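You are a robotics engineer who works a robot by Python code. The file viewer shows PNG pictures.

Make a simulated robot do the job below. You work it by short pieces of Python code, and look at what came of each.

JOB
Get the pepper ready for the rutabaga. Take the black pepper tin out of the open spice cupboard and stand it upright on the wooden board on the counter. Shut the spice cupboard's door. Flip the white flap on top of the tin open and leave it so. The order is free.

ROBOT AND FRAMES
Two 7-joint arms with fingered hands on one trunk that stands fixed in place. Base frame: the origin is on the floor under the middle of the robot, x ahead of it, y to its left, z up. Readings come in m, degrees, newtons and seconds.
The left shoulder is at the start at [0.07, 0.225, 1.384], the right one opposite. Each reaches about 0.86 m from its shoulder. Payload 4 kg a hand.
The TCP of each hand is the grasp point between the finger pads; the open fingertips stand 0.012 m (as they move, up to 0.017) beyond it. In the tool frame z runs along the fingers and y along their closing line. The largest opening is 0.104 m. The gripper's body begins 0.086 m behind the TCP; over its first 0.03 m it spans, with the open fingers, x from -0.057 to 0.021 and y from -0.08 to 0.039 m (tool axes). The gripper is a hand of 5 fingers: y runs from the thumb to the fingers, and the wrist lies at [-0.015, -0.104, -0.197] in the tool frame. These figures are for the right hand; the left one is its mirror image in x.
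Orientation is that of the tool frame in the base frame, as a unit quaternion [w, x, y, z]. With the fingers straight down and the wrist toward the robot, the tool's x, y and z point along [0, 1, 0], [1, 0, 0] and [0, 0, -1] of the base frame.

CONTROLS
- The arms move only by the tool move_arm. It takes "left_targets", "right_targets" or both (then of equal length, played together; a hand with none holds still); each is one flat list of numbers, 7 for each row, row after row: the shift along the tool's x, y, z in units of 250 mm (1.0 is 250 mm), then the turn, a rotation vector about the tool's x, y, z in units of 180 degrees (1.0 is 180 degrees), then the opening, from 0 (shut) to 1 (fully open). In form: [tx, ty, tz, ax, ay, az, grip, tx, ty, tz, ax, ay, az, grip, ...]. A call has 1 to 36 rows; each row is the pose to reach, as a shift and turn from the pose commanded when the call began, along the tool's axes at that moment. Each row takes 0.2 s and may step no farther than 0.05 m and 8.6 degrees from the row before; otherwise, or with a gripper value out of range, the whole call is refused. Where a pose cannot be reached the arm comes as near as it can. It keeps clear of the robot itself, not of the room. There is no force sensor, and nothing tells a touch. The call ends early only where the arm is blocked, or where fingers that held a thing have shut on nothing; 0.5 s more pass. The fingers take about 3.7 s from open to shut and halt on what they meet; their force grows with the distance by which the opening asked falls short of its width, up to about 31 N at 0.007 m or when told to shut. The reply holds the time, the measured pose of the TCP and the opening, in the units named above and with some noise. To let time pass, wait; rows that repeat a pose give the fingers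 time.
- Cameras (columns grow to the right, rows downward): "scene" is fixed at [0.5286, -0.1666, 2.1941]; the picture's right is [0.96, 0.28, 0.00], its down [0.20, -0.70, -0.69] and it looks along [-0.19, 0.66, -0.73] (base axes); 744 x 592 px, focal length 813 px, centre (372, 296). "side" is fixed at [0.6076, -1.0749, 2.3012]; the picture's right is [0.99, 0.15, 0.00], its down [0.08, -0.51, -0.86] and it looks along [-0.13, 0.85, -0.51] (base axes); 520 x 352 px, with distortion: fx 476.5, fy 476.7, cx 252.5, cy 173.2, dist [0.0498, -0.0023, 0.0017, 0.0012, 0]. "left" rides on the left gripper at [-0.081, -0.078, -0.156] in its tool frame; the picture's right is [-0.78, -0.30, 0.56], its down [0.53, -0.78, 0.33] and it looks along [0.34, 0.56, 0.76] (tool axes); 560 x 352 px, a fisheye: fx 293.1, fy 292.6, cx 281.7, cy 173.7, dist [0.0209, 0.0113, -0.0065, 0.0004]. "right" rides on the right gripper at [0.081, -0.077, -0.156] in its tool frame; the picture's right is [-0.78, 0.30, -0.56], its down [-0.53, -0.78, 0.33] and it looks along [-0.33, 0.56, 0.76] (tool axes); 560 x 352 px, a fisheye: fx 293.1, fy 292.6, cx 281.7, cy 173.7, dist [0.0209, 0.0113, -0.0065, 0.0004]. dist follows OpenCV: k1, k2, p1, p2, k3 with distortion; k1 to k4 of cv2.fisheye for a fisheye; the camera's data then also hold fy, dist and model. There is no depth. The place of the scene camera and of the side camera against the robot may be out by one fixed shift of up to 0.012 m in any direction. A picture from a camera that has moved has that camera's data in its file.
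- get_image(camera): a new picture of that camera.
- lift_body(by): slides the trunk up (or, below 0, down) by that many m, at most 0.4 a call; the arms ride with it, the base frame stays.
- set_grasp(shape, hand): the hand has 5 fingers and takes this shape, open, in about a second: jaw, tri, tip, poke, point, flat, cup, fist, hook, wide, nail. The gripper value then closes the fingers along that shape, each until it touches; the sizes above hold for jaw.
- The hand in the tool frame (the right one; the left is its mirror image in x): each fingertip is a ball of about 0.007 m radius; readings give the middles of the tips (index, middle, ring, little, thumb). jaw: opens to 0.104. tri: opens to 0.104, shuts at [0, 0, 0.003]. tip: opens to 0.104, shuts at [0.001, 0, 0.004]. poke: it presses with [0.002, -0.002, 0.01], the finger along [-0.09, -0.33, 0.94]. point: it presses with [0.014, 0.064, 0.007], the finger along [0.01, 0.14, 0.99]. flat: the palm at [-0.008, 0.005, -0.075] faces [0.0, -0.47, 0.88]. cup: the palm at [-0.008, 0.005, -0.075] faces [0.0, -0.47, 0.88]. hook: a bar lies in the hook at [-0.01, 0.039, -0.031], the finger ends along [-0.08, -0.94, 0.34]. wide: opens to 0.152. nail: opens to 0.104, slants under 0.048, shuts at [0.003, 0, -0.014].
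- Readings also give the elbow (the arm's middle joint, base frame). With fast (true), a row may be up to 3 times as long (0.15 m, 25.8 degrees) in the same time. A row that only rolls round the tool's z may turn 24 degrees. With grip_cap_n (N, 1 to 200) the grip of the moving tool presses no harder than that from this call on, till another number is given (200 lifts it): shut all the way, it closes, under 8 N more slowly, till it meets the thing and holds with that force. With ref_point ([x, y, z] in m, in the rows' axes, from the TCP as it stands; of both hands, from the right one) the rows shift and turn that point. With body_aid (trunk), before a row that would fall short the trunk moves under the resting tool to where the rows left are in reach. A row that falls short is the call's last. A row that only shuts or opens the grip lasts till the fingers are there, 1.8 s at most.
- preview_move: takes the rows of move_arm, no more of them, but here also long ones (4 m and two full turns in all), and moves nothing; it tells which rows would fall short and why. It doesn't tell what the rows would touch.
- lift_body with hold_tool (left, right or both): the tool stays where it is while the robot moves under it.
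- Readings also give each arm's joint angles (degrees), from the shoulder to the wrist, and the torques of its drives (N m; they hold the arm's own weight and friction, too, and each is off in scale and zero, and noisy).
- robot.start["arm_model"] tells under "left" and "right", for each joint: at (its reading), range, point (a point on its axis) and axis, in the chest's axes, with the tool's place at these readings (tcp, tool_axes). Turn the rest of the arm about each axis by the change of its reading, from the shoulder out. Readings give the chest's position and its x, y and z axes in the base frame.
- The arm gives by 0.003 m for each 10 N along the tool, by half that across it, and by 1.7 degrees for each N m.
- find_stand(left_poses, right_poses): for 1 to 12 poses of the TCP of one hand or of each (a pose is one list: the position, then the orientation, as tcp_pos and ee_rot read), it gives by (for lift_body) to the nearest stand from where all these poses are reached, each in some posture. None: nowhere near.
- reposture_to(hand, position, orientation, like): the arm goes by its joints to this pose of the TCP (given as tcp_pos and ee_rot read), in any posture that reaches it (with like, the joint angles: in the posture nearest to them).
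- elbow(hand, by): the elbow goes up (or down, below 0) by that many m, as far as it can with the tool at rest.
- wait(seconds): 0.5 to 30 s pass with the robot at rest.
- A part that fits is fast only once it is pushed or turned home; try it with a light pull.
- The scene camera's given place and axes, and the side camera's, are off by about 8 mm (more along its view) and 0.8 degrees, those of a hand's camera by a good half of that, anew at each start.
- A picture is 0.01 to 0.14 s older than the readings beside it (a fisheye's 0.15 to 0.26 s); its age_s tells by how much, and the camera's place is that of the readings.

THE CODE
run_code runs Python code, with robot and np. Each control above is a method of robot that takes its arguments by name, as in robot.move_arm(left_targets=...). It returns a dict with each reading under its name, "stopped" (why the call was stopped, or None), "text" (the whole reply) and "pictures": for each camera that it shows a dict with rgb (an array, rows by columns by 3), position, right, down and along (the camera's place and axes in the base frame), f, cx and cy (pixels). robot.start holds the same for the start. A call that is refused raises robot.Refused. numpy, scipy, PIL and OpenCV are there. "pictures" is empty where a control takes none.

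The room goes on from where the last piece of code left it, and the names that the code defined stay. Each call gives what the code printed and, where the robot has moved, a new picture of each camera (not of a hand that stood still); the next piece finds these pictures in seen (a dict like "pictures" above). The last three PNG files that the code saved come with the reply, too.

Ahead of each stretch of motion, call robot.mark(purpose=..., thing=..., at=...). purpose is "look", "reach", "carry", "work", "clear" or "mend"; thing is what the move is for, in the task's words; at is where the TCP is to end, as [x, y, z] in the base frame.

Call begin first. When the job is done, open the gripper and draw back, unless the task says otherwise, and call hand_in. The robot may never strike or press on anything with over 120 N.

Request:
begin()

```text
The code runs in /workdir/runs/start0.
time_s: 0.0
left_tcp_pos: [0.3179, 0.425, 1.6991]
left_ee_rot: [0.0, 0.708, 0.707, -0.001]
left_opening: 0.1037
left_shape: jaw
left_fingertips: [[-0.0057, 0.0578, 0.0028], [0.0111, 0.0595, 0.0043], [0.028, 0.0601, -0.0003], [0.0433, 0.0568, -0.0194], [-0.0007, -0.0585, 0.0023]]
left_joint angles: [10.4, 138.5, 33.7, 60.5, 129.2, -106.8, 2.3]
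left_joint torques: [2.27, 13.13, 2.82, -2.56, 0.02, 0.83, -0.01]
left_elbow: [0.0388, 0.4366, 1.6375]
right_tcp_pos: [0.4417, 0.013, 1.6201]
right_ee_rot: [0.001, 0.707, 0.707, 0.0]
right_opening: 0.1038
right_shape: jaw
right_fingertips: [[0.0058, 0.0579, 0.0031], [-0.0108, 0.0587, 0.0037], [-0.0286, 0.0586, 0.0004], [-0.0428, 0.0569, -0.0193], [0.0002, -0.0594, 0.0022]]
right_joint angles: [149.0, 8.7, -90.9, 67.1, -70.8, 100.6, -120.0]
right_joint torques: [9.92, 1.22, 2.9, -3.14, -0.71, -0.53, 0.05]
right_elbow: [0.2409, -0.2548, 1.6652]
trunk travel left (down, up): [-0.879, 0.061]
chest position: [0.0002, 0.0017, 1.3841]
chest axes: [[1.0, -0.0002, -0.0001], [0.0002, 1.0, -0.0001], [0.0001, 0.0001, 1.0]]
at 0 s; pictures: scene, right, left, side
```

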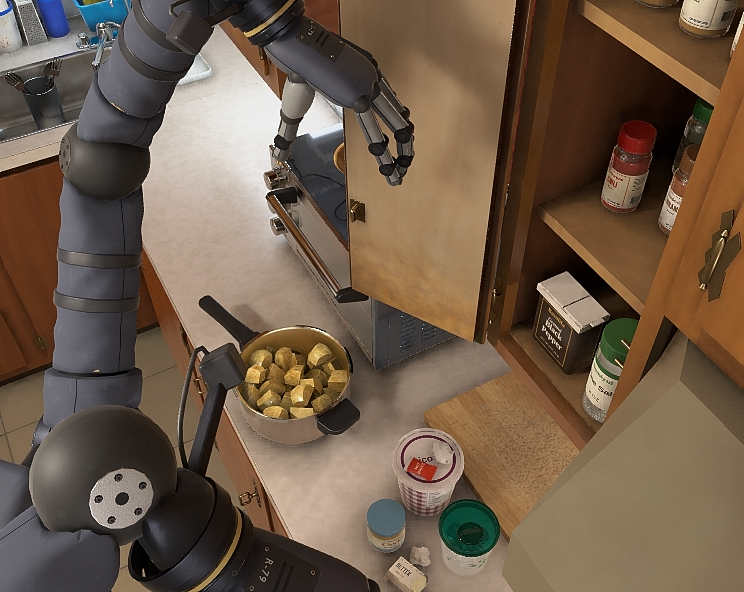

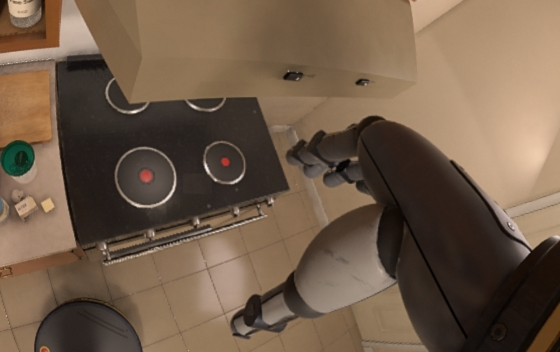

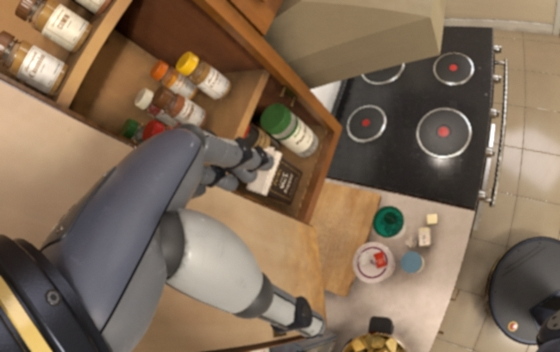

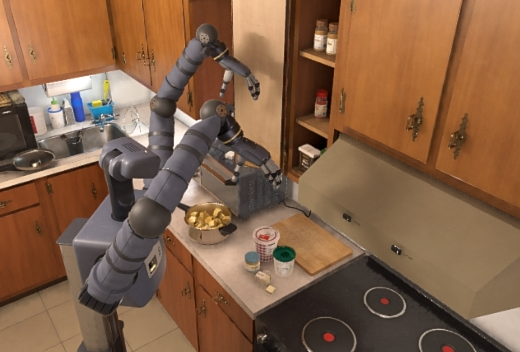

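```python
import cv2, json, pickle
from PIL import Image
s=robot.start
print(s.keys())
for k,v in s['pictures'].items():
    print(k,{a:(b if a!='rgb' else b.shape) for a,b in v.items()})
print(json.dumps(s['arm_model'],default=lambda o:o.tolist()))
P0=s['pictures']
def crop(p,box,sc,name):
    im=Image.fromarray(p['rgb'] if isinstance(p,dict) else p).crop(box)
    im=im.resize((int(im.width*sc),int(im.height*sc)),Image.BICUBIC); im.save(name)
crop(P0['scene'],(480,220,700,460),5,'a.png')
crop(P0['left'],(200,80,360,240),6,'b.png')
crop(P0['side'],(180,0,400,300),4,'c.png')
```

```text
dict_keys(['stopped', 'text', 'time_s', 'left_tcp_pos', 'left_ee_rot', 'left_opening', 'left_shape', 'left_fingertips', 'left_joint angles', 'left_joint torques', 'left_elbow', 'right_tcp_pos', 'right_ee_rot', 'right_opening', 'right_shape', 'right_fingertips', 'right_joint angles', 'right_joint torques', 'right_elbow', 'trunk travel left (down, up)', 'chest position', 'chest axes', 'pictures', 'arm_model'])
scene {'position': array([ 0.5286, -0.1666,  2.1941]), 'right': array([0.961 , 0.2767, 0.    ]), 'down': array([ 0.2013, -0.6994, -0.6858]), 'along': array([-0.1897,  0.6591, -0.7278]), 'f': 813.3, 'cx': 372.0, 'cy': 296.0, 'age_s': 0.045, 'rgb': (592, 744, 3)}
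right {'position': array([0.3636, 0.0947, 1.7768]), 'right': array([ 0.2967, -0.776 ,  0.5565]), 'down': array([-0.7763, -0.5355, -0.3327]), 'along': array([ 0.5562, -0.3333, -0.7614]), 'f': 293.1, 'cx': 281.7, 'cy': 173.7, 'fy': 292.6, 'dist': array([ 0.0209,  0.0113, -0.0065,  0.0004]), 'model': 'fisheye', 'age_s': 0.202, 'rgb': (352, 560, 3)}
left {'position': array([0.2419, 0.3432, 1.8534]), 'right': array([-0.2948, -0.7775, -0.5556]), 'down': array([-0.7772,  0.5333, -0.334 ]), 'along': array([ 0.5559,  0.3333, -0.7614]), 'f': 293.1, 'cx': 281.7, 'cy': 173.7, 'fy': 292.6, 'dist': array([ 0.0209,  0.0113, -0.0065,  0.0004]), 'model': 'fisheye', 'age_s': 0.192, 'rgb': (352, 560, 3)}
side {'position': array([ 0.6076, -1.0749,  2.3012]), 'right': array([0.9879, 0.1549, 0.    ]), 'down': array([ 0.0795, -0.507 , -0.8583]), 'along': array([-0.1329,  0.8479, -0.5132]), 'f': 476.5, 'cx': 252.5, 'cy': 173.2, 'fy': 476.7, 'dist': array([ 0.0498, -0.0023,  0.0017,  0.0012,  0.    ]), 'model': 'radial', 'age_s': 0.04, 'rgb': (352, 520, 3)}
{"left": {"at": [10.36, 138.53, 33.71, 60.54, 129.23, -106.85, 2.25], "range": [[-66.0, 170.0], [-23.0, 147.0], [-147.0, 147.0], [2.0, 144.0], [-164.0, 164.0], [-115.0, 115.0], [-172.0, 172.0]], "point": [[0.0698, 0.1548, 0.0001], [0.0698, 0.2248, 0.0001], [0.0565, 0.2903, 0.0731], [0.0404, 0.435, 0.2536], [0.089, 0.4469, 0.3415], [0.2131, 0.4392, 0.5118], [0.2462, 0.4392, 0.4679]], "axis": [[0.0, -1.0, -0.0001], [0.9837, 0.0, 0.18], [0.1348, -0.6621, -0.7372], [0.6451, 0.6234, -0.4419], [-0.5885, 0.0366, -0.8076], [-0.0305, -0.9993, -0.023], [-0.6026, 0.0, 0.798]], "slides": [false, false, false, false, false, false, false], "tcp": [0.3177, 0.4242, 0.3147], "tool_axes": [[-0.0009, 1.0, -0.0007], [1.0, 0.0009, 0.001], [0.001, -0.0007, -1.0]]},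 "right": {"at": [148.95, 8.74, -90.87, 67.07, -70.78, 100.57, -120.02], "range": [[-66.0, 170.0], [-23.0, 147.0], [-147.0, 147.0], [2.0, 144.0], [-164.0, 164.0], [-115.0, 115.0], [-172.0, 172.0]], "point": [[0.0698, -0.1552, 0.0001], [0.0698, -0.2252, 0.0], [0.1203, -0.2403, 0.0839], [0.2398, -0.2556, 0.282], [0.2765, -0.1817, 0.3405], [0.3361, -0.0024, 0.4339], [0.3692, -0.0024, 0.3899]], "axis": [[0.0, -1.0, -0.0001], [0.8568, 0.0001, -0.5156], [0.5096, -0.1521, 0.8468], [-0.8555, 0.0149, 0.5175], [0.2826, 0.8509, 0.4428], [-0.6913, 0.5007, -0.5209], [0.6019, 0.0001, -0.7986]], "slides": [false, false, false, false, false, false, false], "tcp": [0.4406, 0.0127, 0.2366], "tool_axes": [[0.0003, 1.0, 0.0003], [1.0, -0.0003, 0.0001], [0.0001, 0.0003, -1.0]]}}
at 0 s; pictures: a.png, b.png, c.png
```

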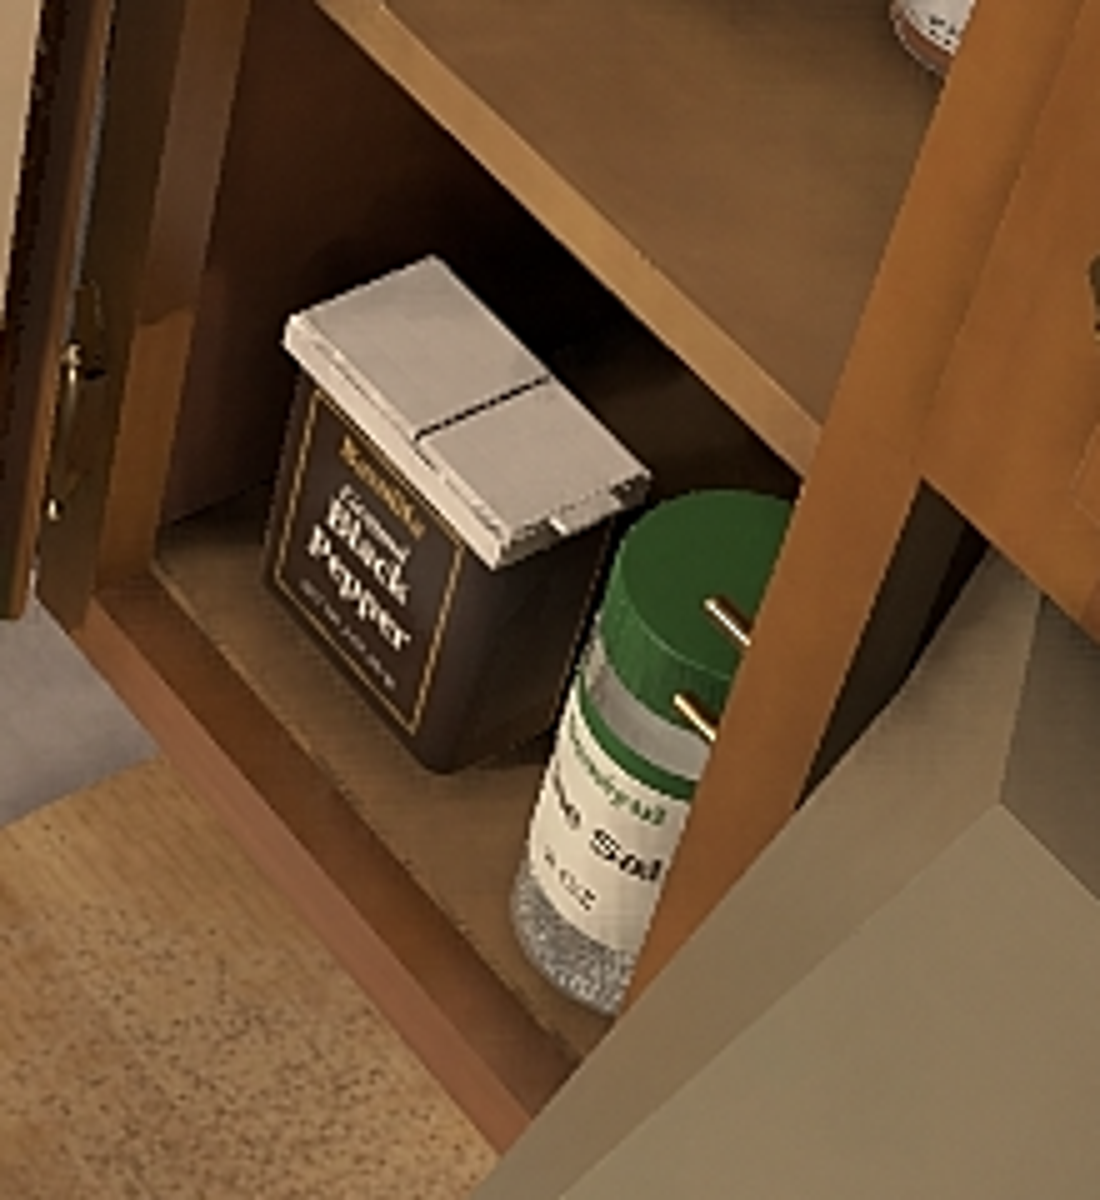

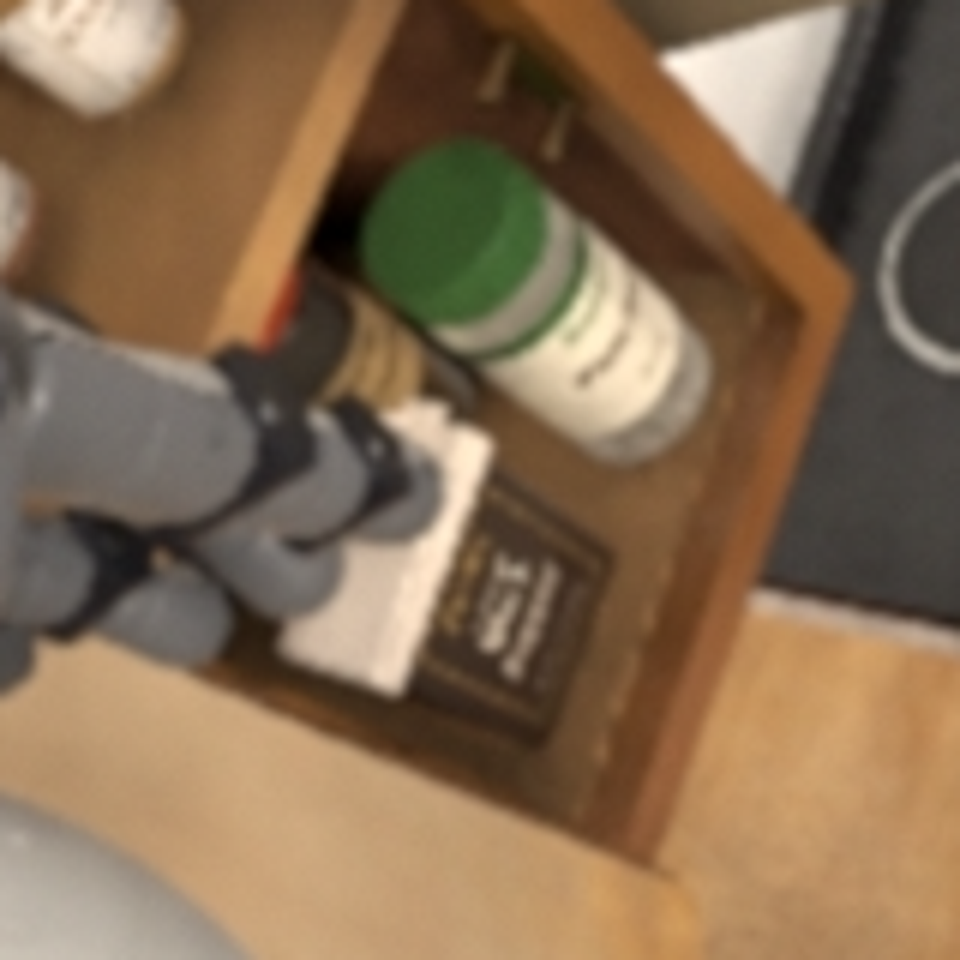

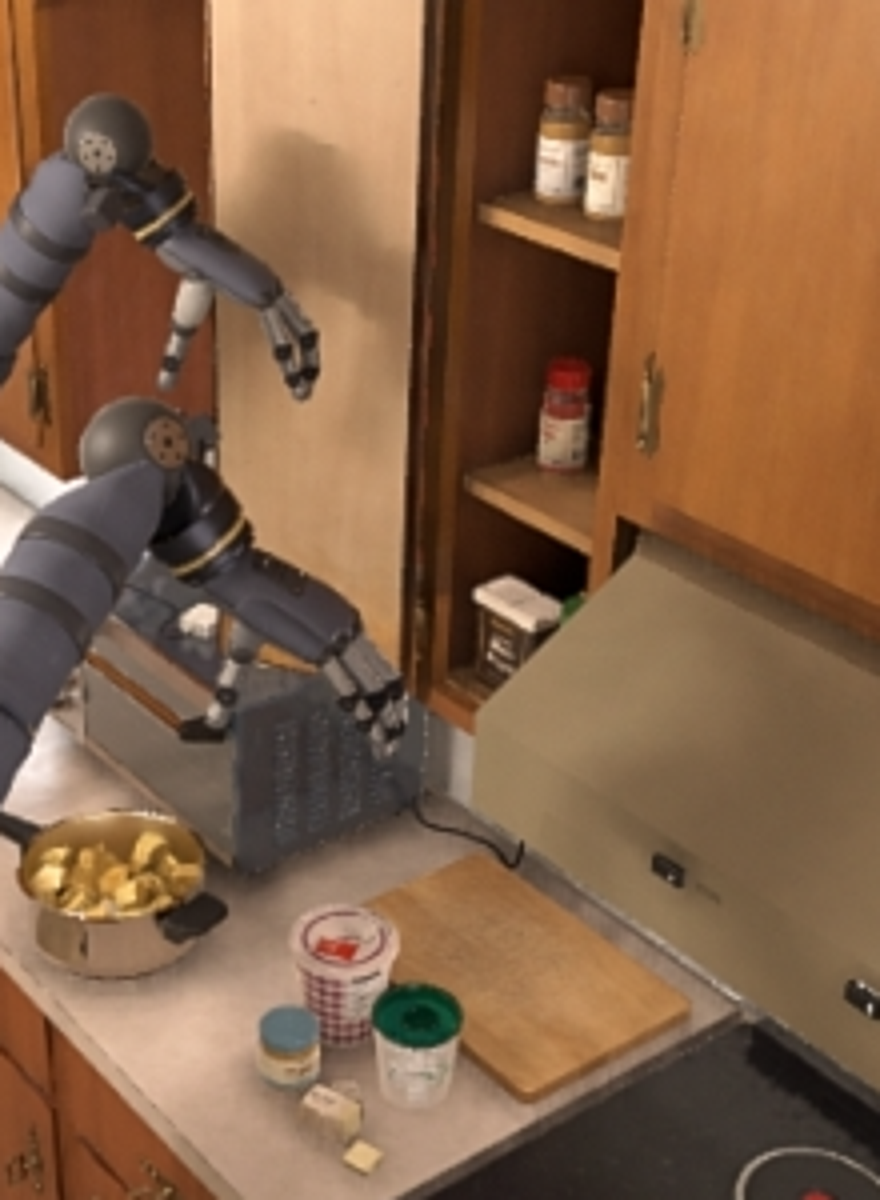

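```python
def avg(cam,n=6):
    ps=[robot.get_image(camera=cam)['pictures'][cam] for _ in range(n)]
    p=dict(ps[-1]); p['rgb']=np.clip(np.mean([q['rgb'].astype(float) for q in ps],0)+.5,0,255).astype(np.uint8)
    for k in ['position','right','down','along']: p[k]=np.mean([q[k] for q in ps],0)
    return p
A0={c:avg(c) for c in ['scene','side','left','right']}
def Rc(p):
    M=np.array([p['right'],p['down'],p['along']]).T
    u,_,vt=np.linalg.svd(M); return u@vt
def K(p): return np.array([[p['f'],0,p['cx']],[0,p.get('fy',p['f']),p['cy']],[0,0,1.]])
def ray(p,uv):
    uv=np.array(uv,float).reshape(1,1,2)
    m=p.get('model')
    if m=='fisheye': x=cv2.fisheye.undistortPoints(uv,K(p),np.array(p['dist']))[0,0]
    elif m: x=cv2.undistortPoints(uv,K(p),np.array(p['dist']))[0,0]
    else: x=(uv[0,0]-[p['cx'],p['cy']])/p['f']
    d=Rc(p)@np.array([x[0],x[1],1]); return np.array(p['position']),d/np.linalg.norm(d)
def proj(p,X):
    X=np.array(X,float).reshape(-1,3); c=(X-p['position'])@Rc(p)
    m=p.get('model')
    if m=='fisheye':
        r=np.hypot(c[:,0],c[:,1]); th=np.arctan2(r,c[:,2]); k=p['dist']
        td=th*(1+k[0]*th**2+k[1]*th**4+k[2]*th**6+k[3]*th**8)
        return np.c_[p['f']*td*c[:,0]/r+p['cx'],p['fy']*td*c[:,1]/r+p['cy']]
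    return cv2.projectPoints(c,np.zeros(3),np.zeros(3),K(p),np.array(p['dist']) if m else None)[0][:,0]
def tri(obs):
    A=np.zeros((3,3));b=np.zeros(3)
    for p,uv in obs:
        o,d=ray(p,uv); M=np.eye(3)-np.outer(d,d); A+=M; b+=M@o
    X=np.linalg.solve(A,b)
    return X,[np.round(proj(p,X)[0]-uv,1) for p,uv in obs]
def onz(p,uv,z):
    o,d=ray(p,uv); return o+d*(z-o[2])/d[2]
def gcrop(p,box,sc,name,step=10,pts=None,gamma=1.0):
    a=p['rgb'][box[1]:box[3],box[0]:box[2]]
    a=(255*(a/255.)**gamma).astype(np.uint8)
    im=cv2.resize(a,None,fx=sc,fy=sc,interpolation=cv2.INTER_CUBIC)
    for x in range((box[0]//step+1)*step,box[2],step):
        X=int((x-box[0]+.5)*sc); cv2.line(im,(X,0),(X,8),(0,255,255),1); cv2.putText(im,str(x),(X-12,20),0,.4,(0,255,255),1)
        for y in range((box[1]//step+1)*step,box[3],step):
            cv2.circle(im,(X,int((y-box[1]+.5)*sc)),1,(0,255,255),-1)
    for y in range((box[1]//step+1)*step,box[3],step):
        Y=int((y-box[1]+.5)*sc); cv2.putText(im,str(y),(2,Y+4),0,.4,(0,255,255),1)
    if pts is not None:
        for u,v in proj(p,pts): cv2.circle(im,(int((u-box[0]+.5)*sc),int((v-box[1]+.5)*sc)),3,(255,0,0),1)
    Image.fromarray(im).save(name)
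np.set_printoptions(precision=4,suppress=True,linewidth=150)
gcrop(A0['scene'],(0,0,744,592),2,'a.png',50)
gcrop(A0['left'],(0,0,560,352),3,'b.png',50)
gcrop(A0['side'],(0,0,520,352),3,'c.png',50)
print(robot.get_image(camera='scene')['text'])
```

```text
taken
at 0 s; pictures: a.png, b.png, c.png
```

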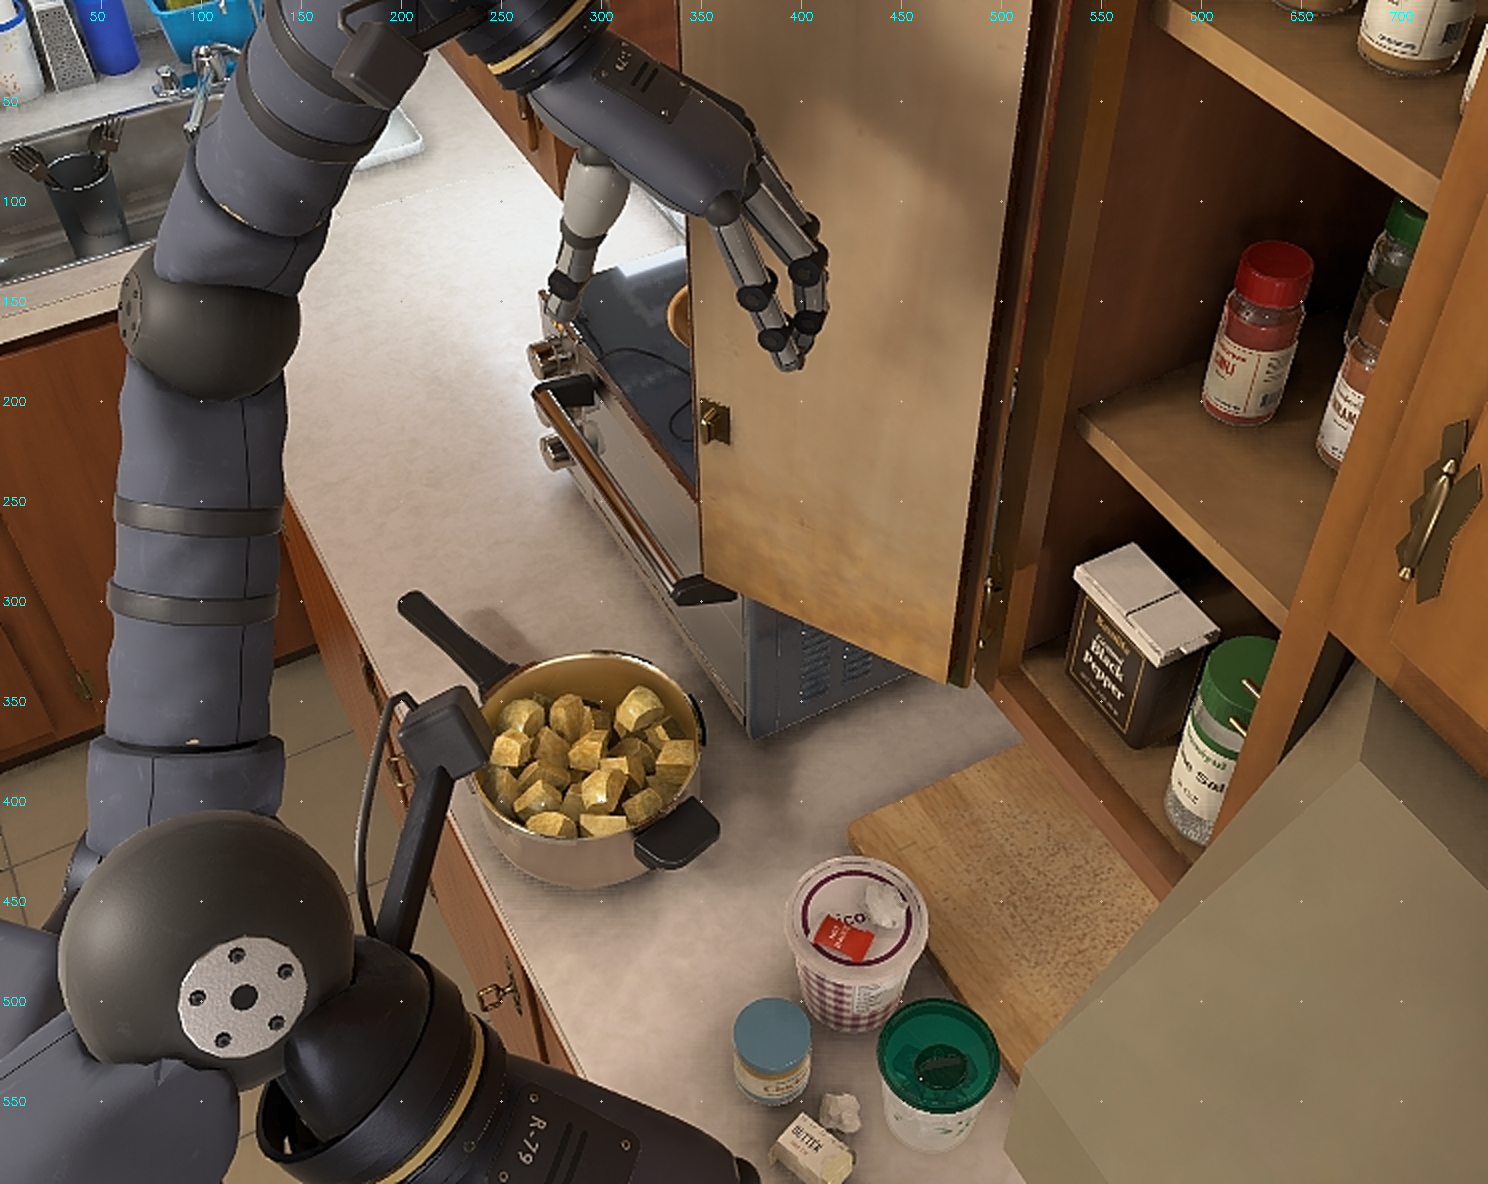

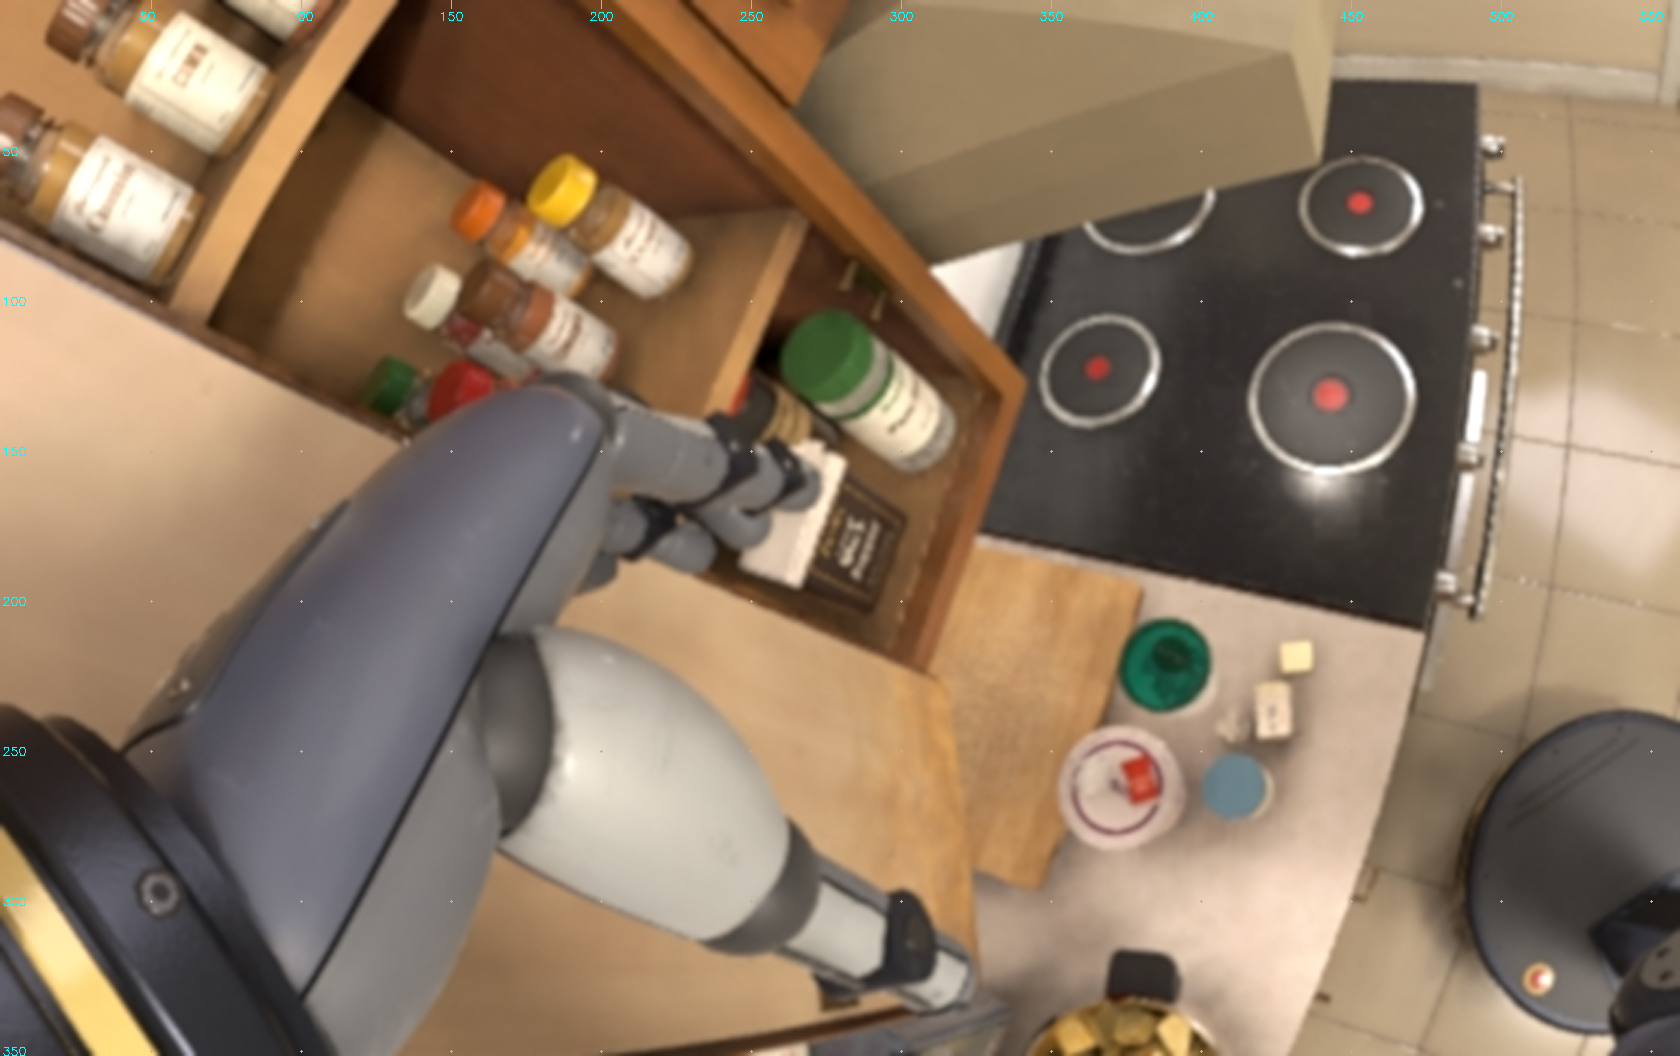

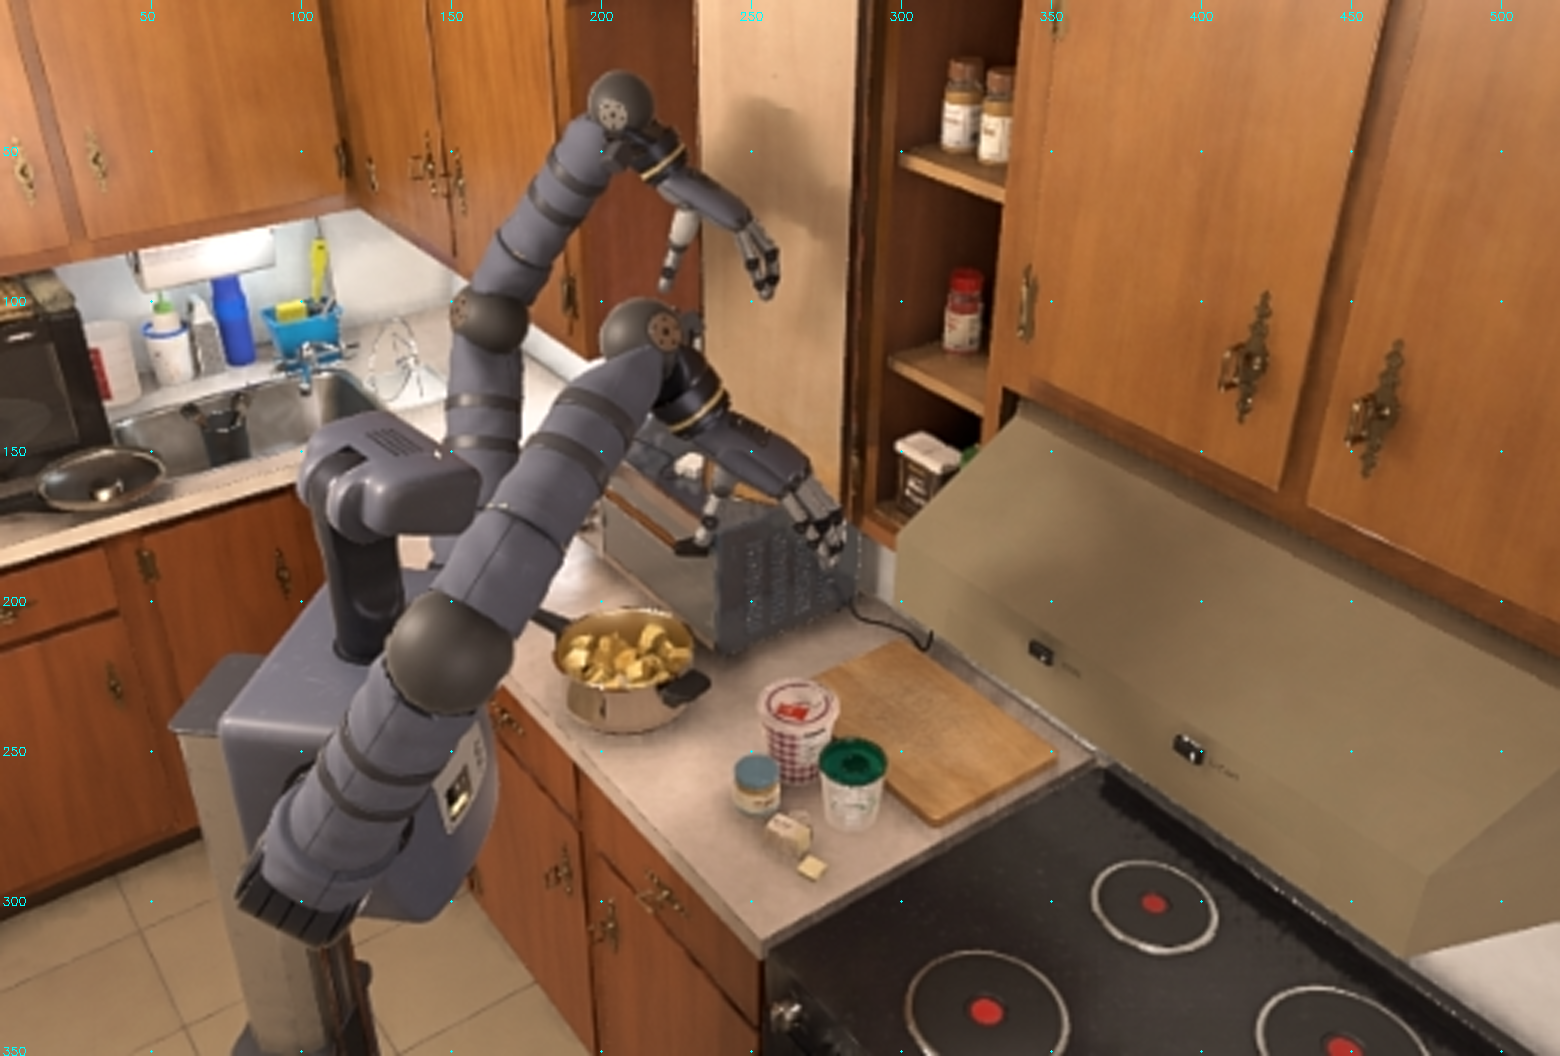

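```python
gcrop(A0['scene'],(470,240,660,460),6,'a.png',10,gamma=.7)
gcrop(A0['left'],(220,60,360,240),7,'b.png',10,gamma=.7)
gcrop(A0['right'],(0,0,300,300),4,'c.png',20,gamma=.7)
```

```text
at 0 s; pictures: a.png, b.png, c.png
```

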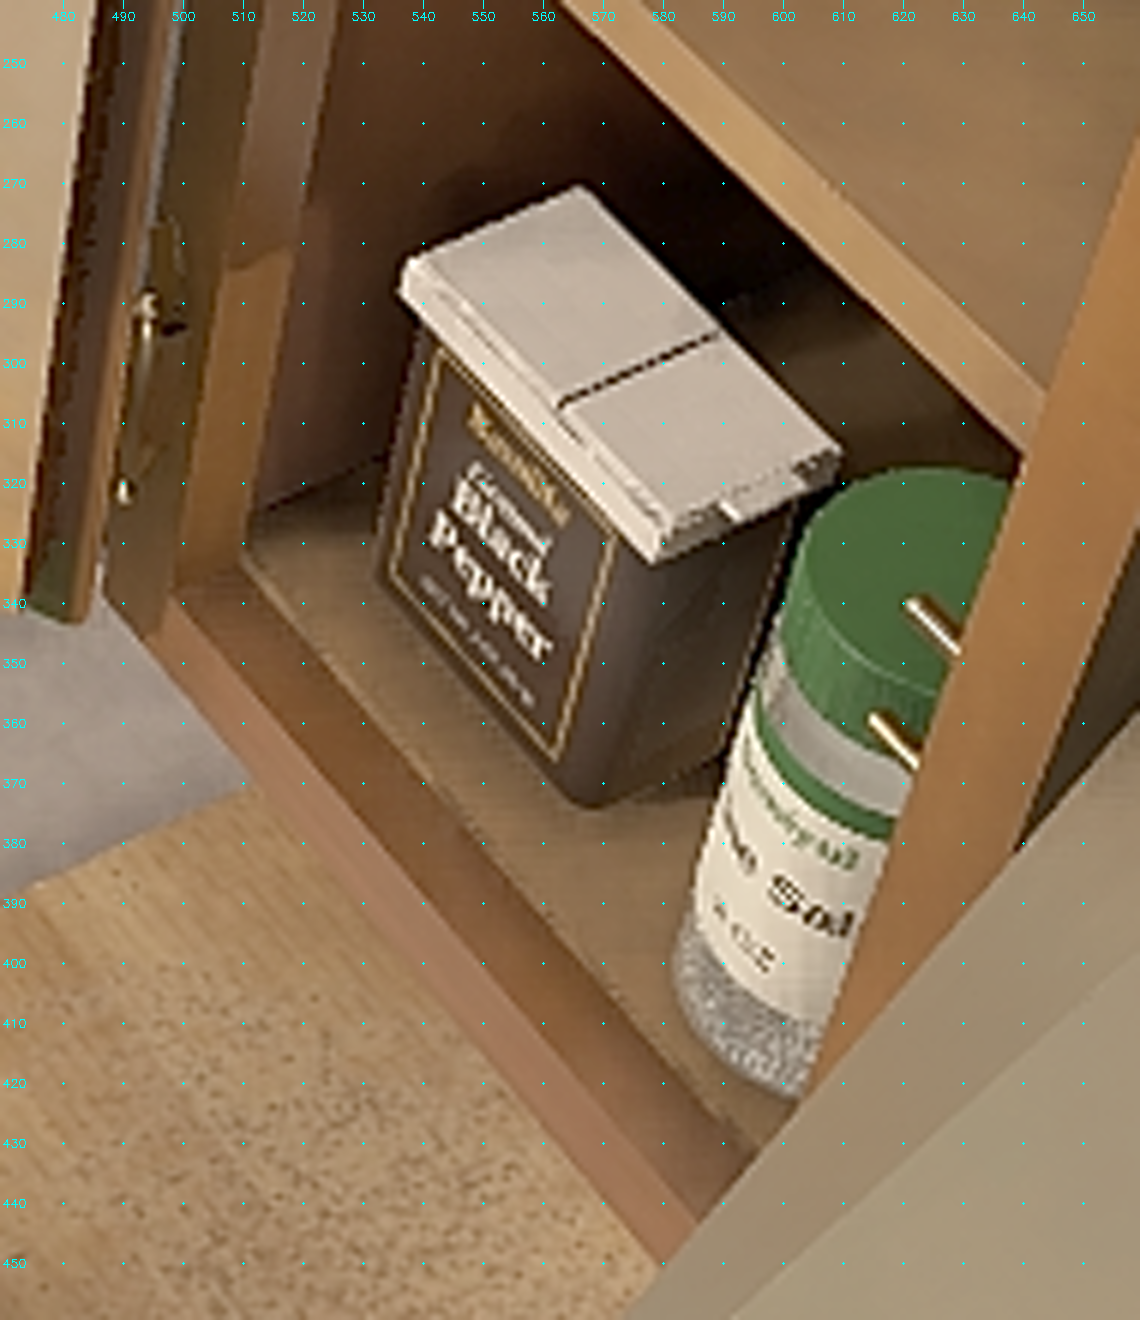

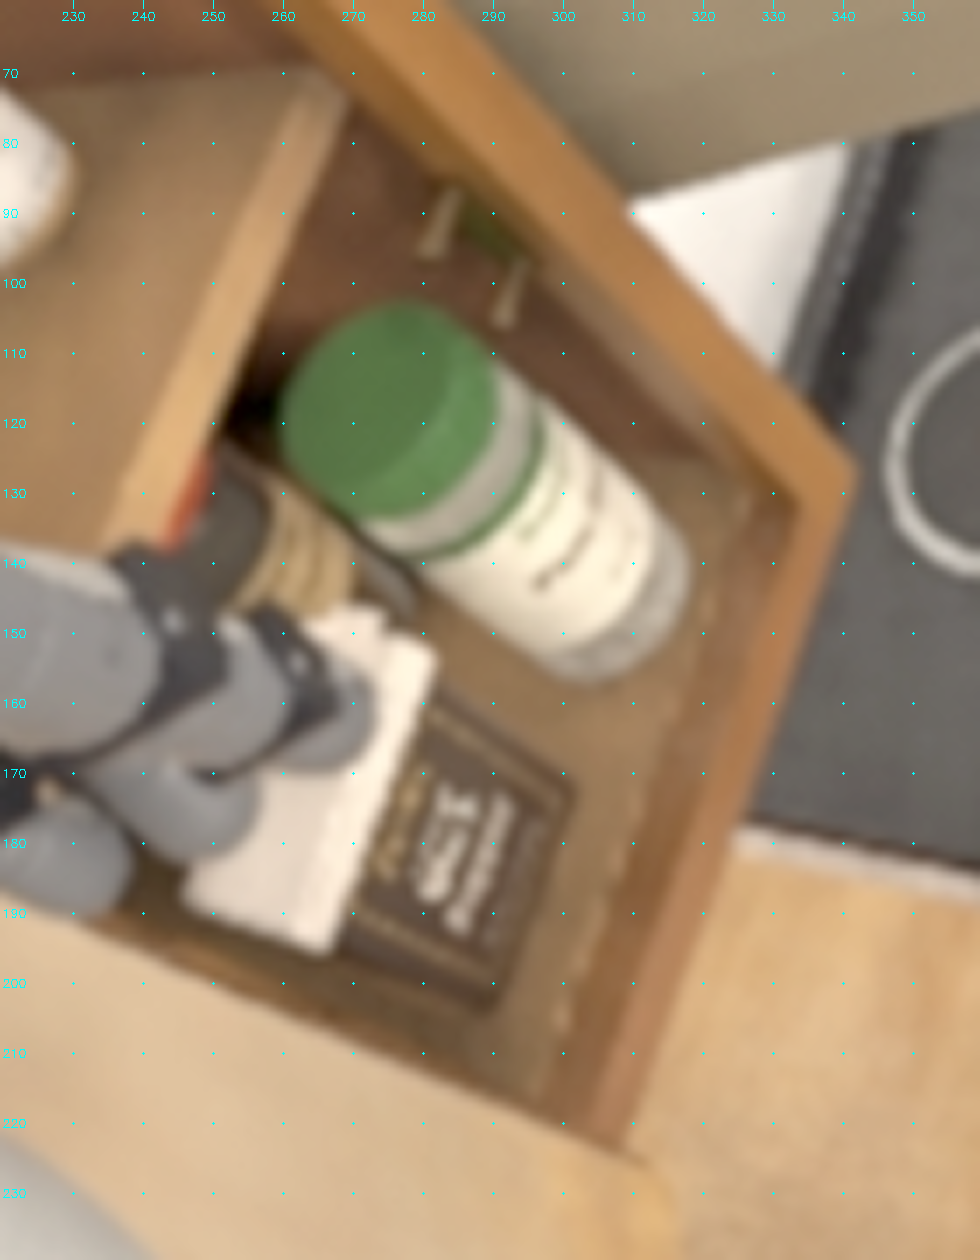

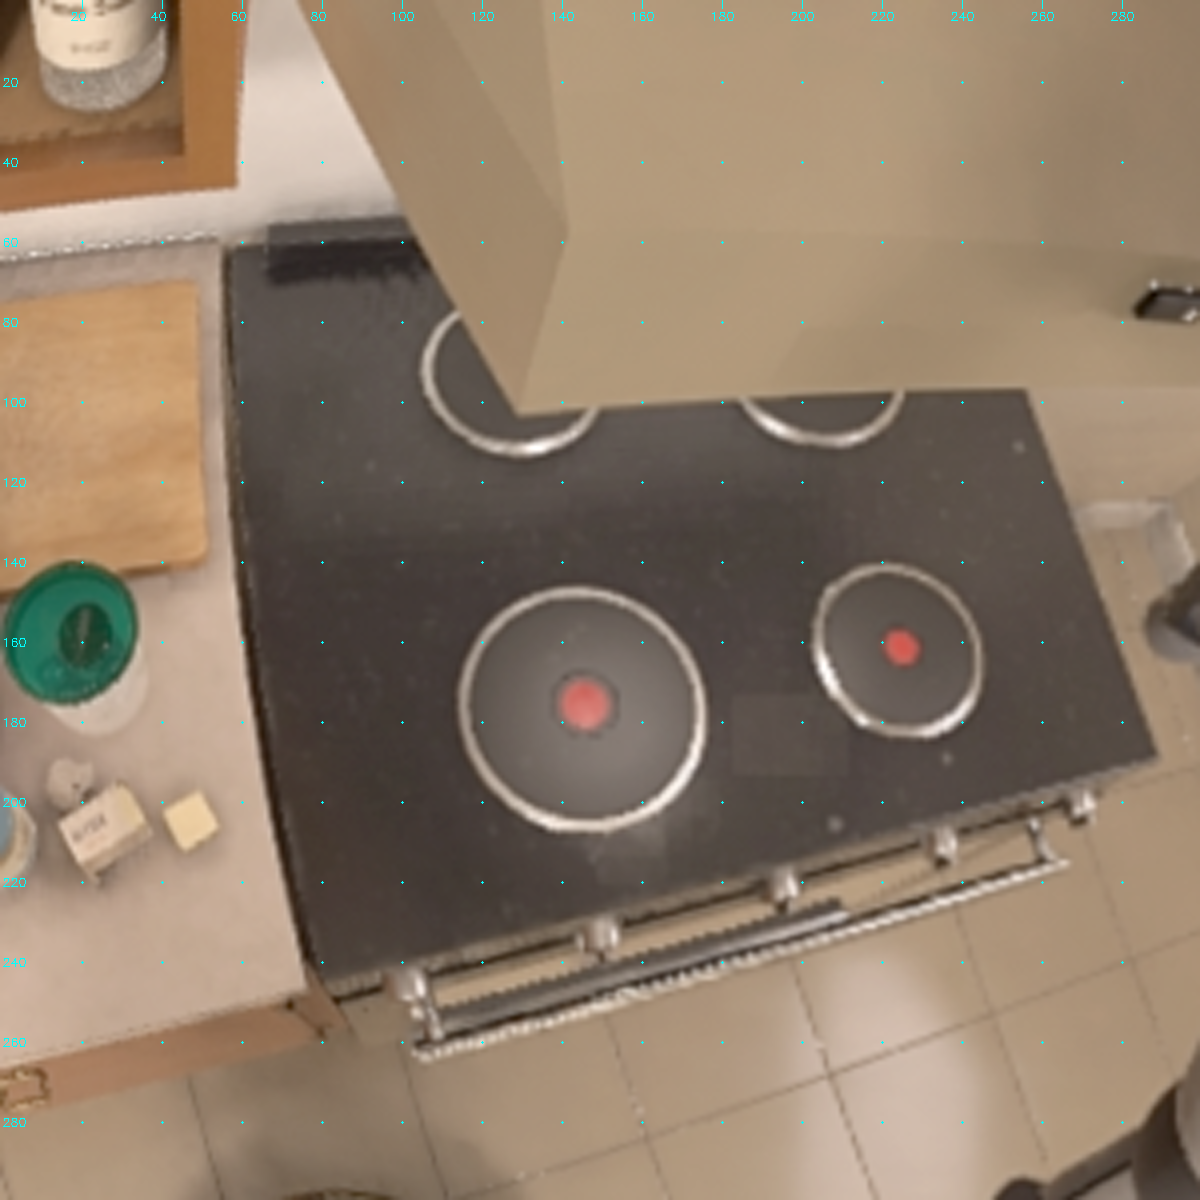

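```python
from scipy.spatial.transform import Rotation as Rot
def q2R(q): return Rot.from_quat([q[1],q[2],q[3],q[0]]).as_matrix()
def R2q(R):
    q=Rot.from_matrix(R).as_quat(); return [q[3],q[0],q[1],q[2]]
def tips(r,h): return np.array(r[h+'_tcp_pos'])+np.array(r[h+'_fingertips'])@q2R(r[h+'_ee_rot']).T
T=np.r_[tips(s,'left'),tips(s,'right')]
gcrop(A0['scene'],(260,110,440,230),7,'a.png',10,pts=T,gamma=.7)
gcrop(A0['side'],(200,60,350,210),8,'b.png',10,pts=T,gamma=.7)
gcrop(A0['side'],(230,195,410,352),7,'c.png',10,gamma=.7)
```

```text
at 0 s; pictures: a.png, b.png, c.png
```

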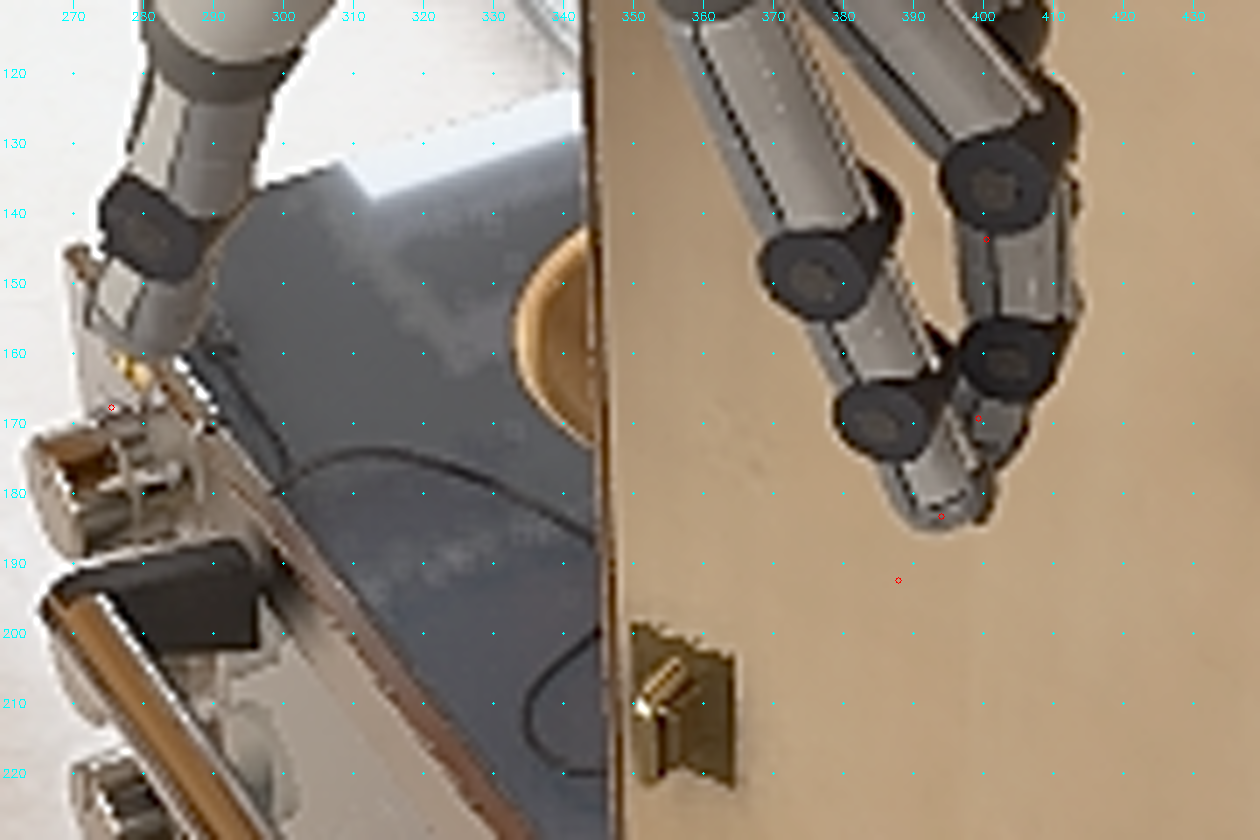

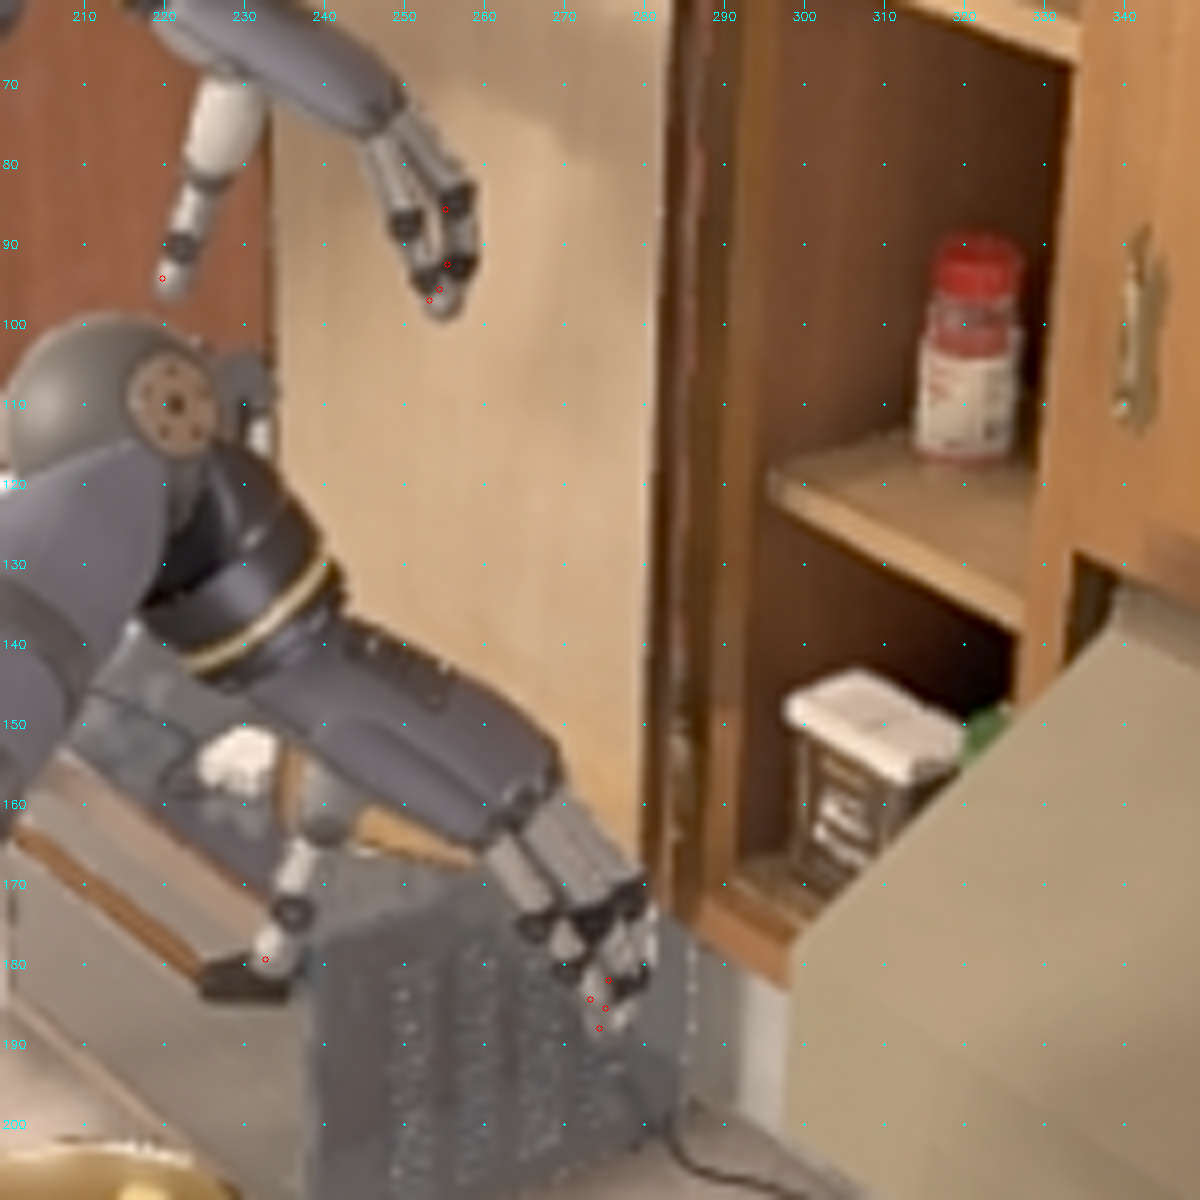

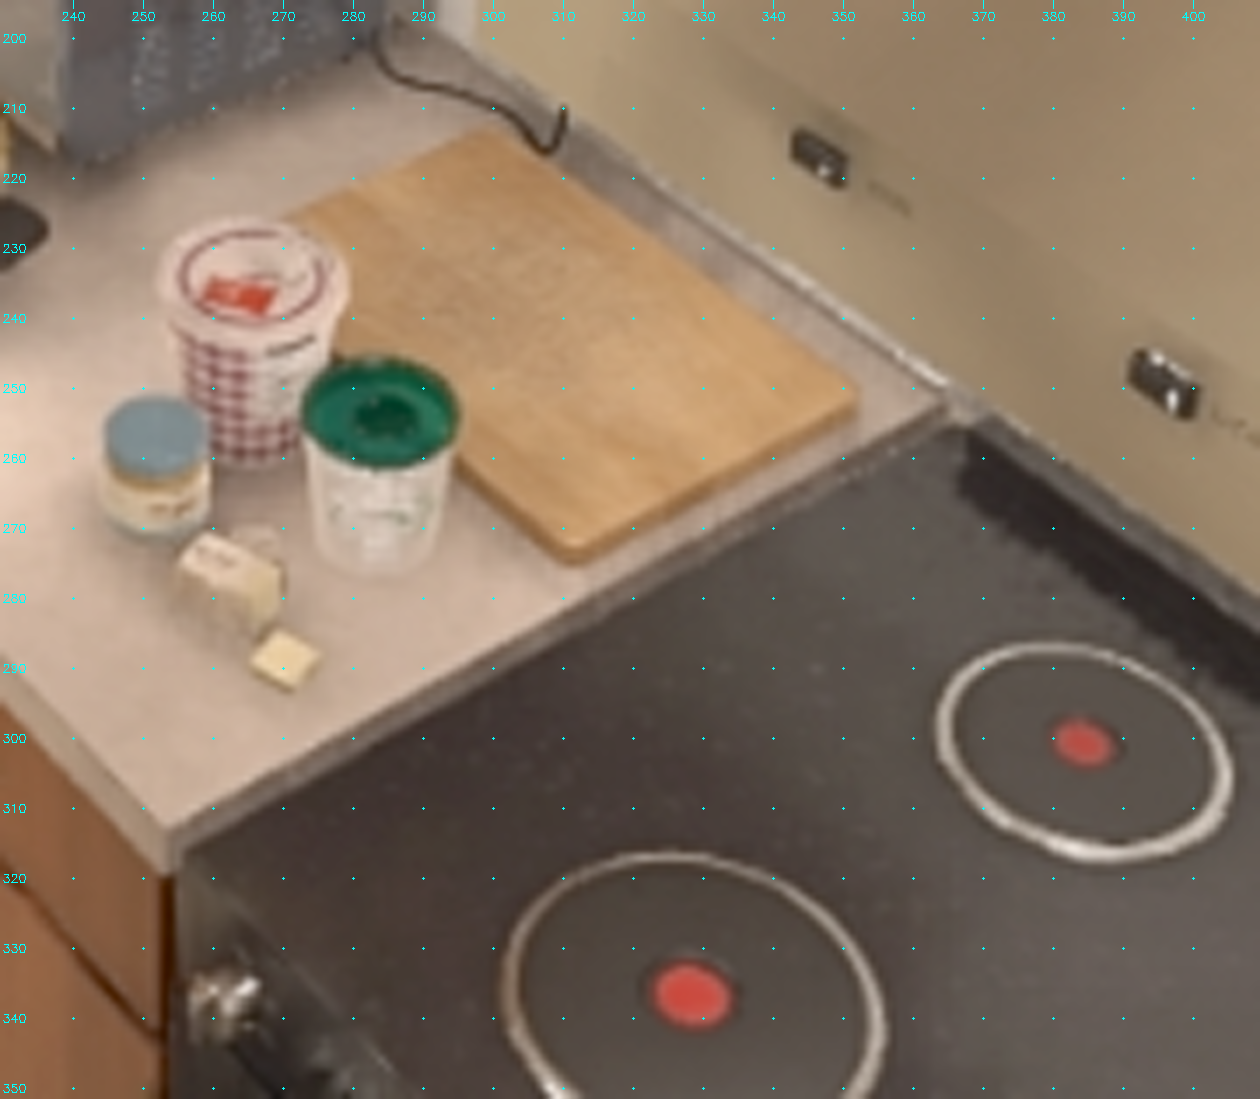

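```python
gcrop(A0['scene'],(350,400,540,592),6,'a.png',10,gamma=.8)
gcrop(A0['left'],(190,130,480,352),5,'b.png',10,pts=T[:5],gamma=.8)
gcrop(A0['right'],(210,120,370,352),5,'c.png',10,pts=T[5:],gamma=.7)
```

```text
at 0 s; pictures: a.png, b.png, c.png
```

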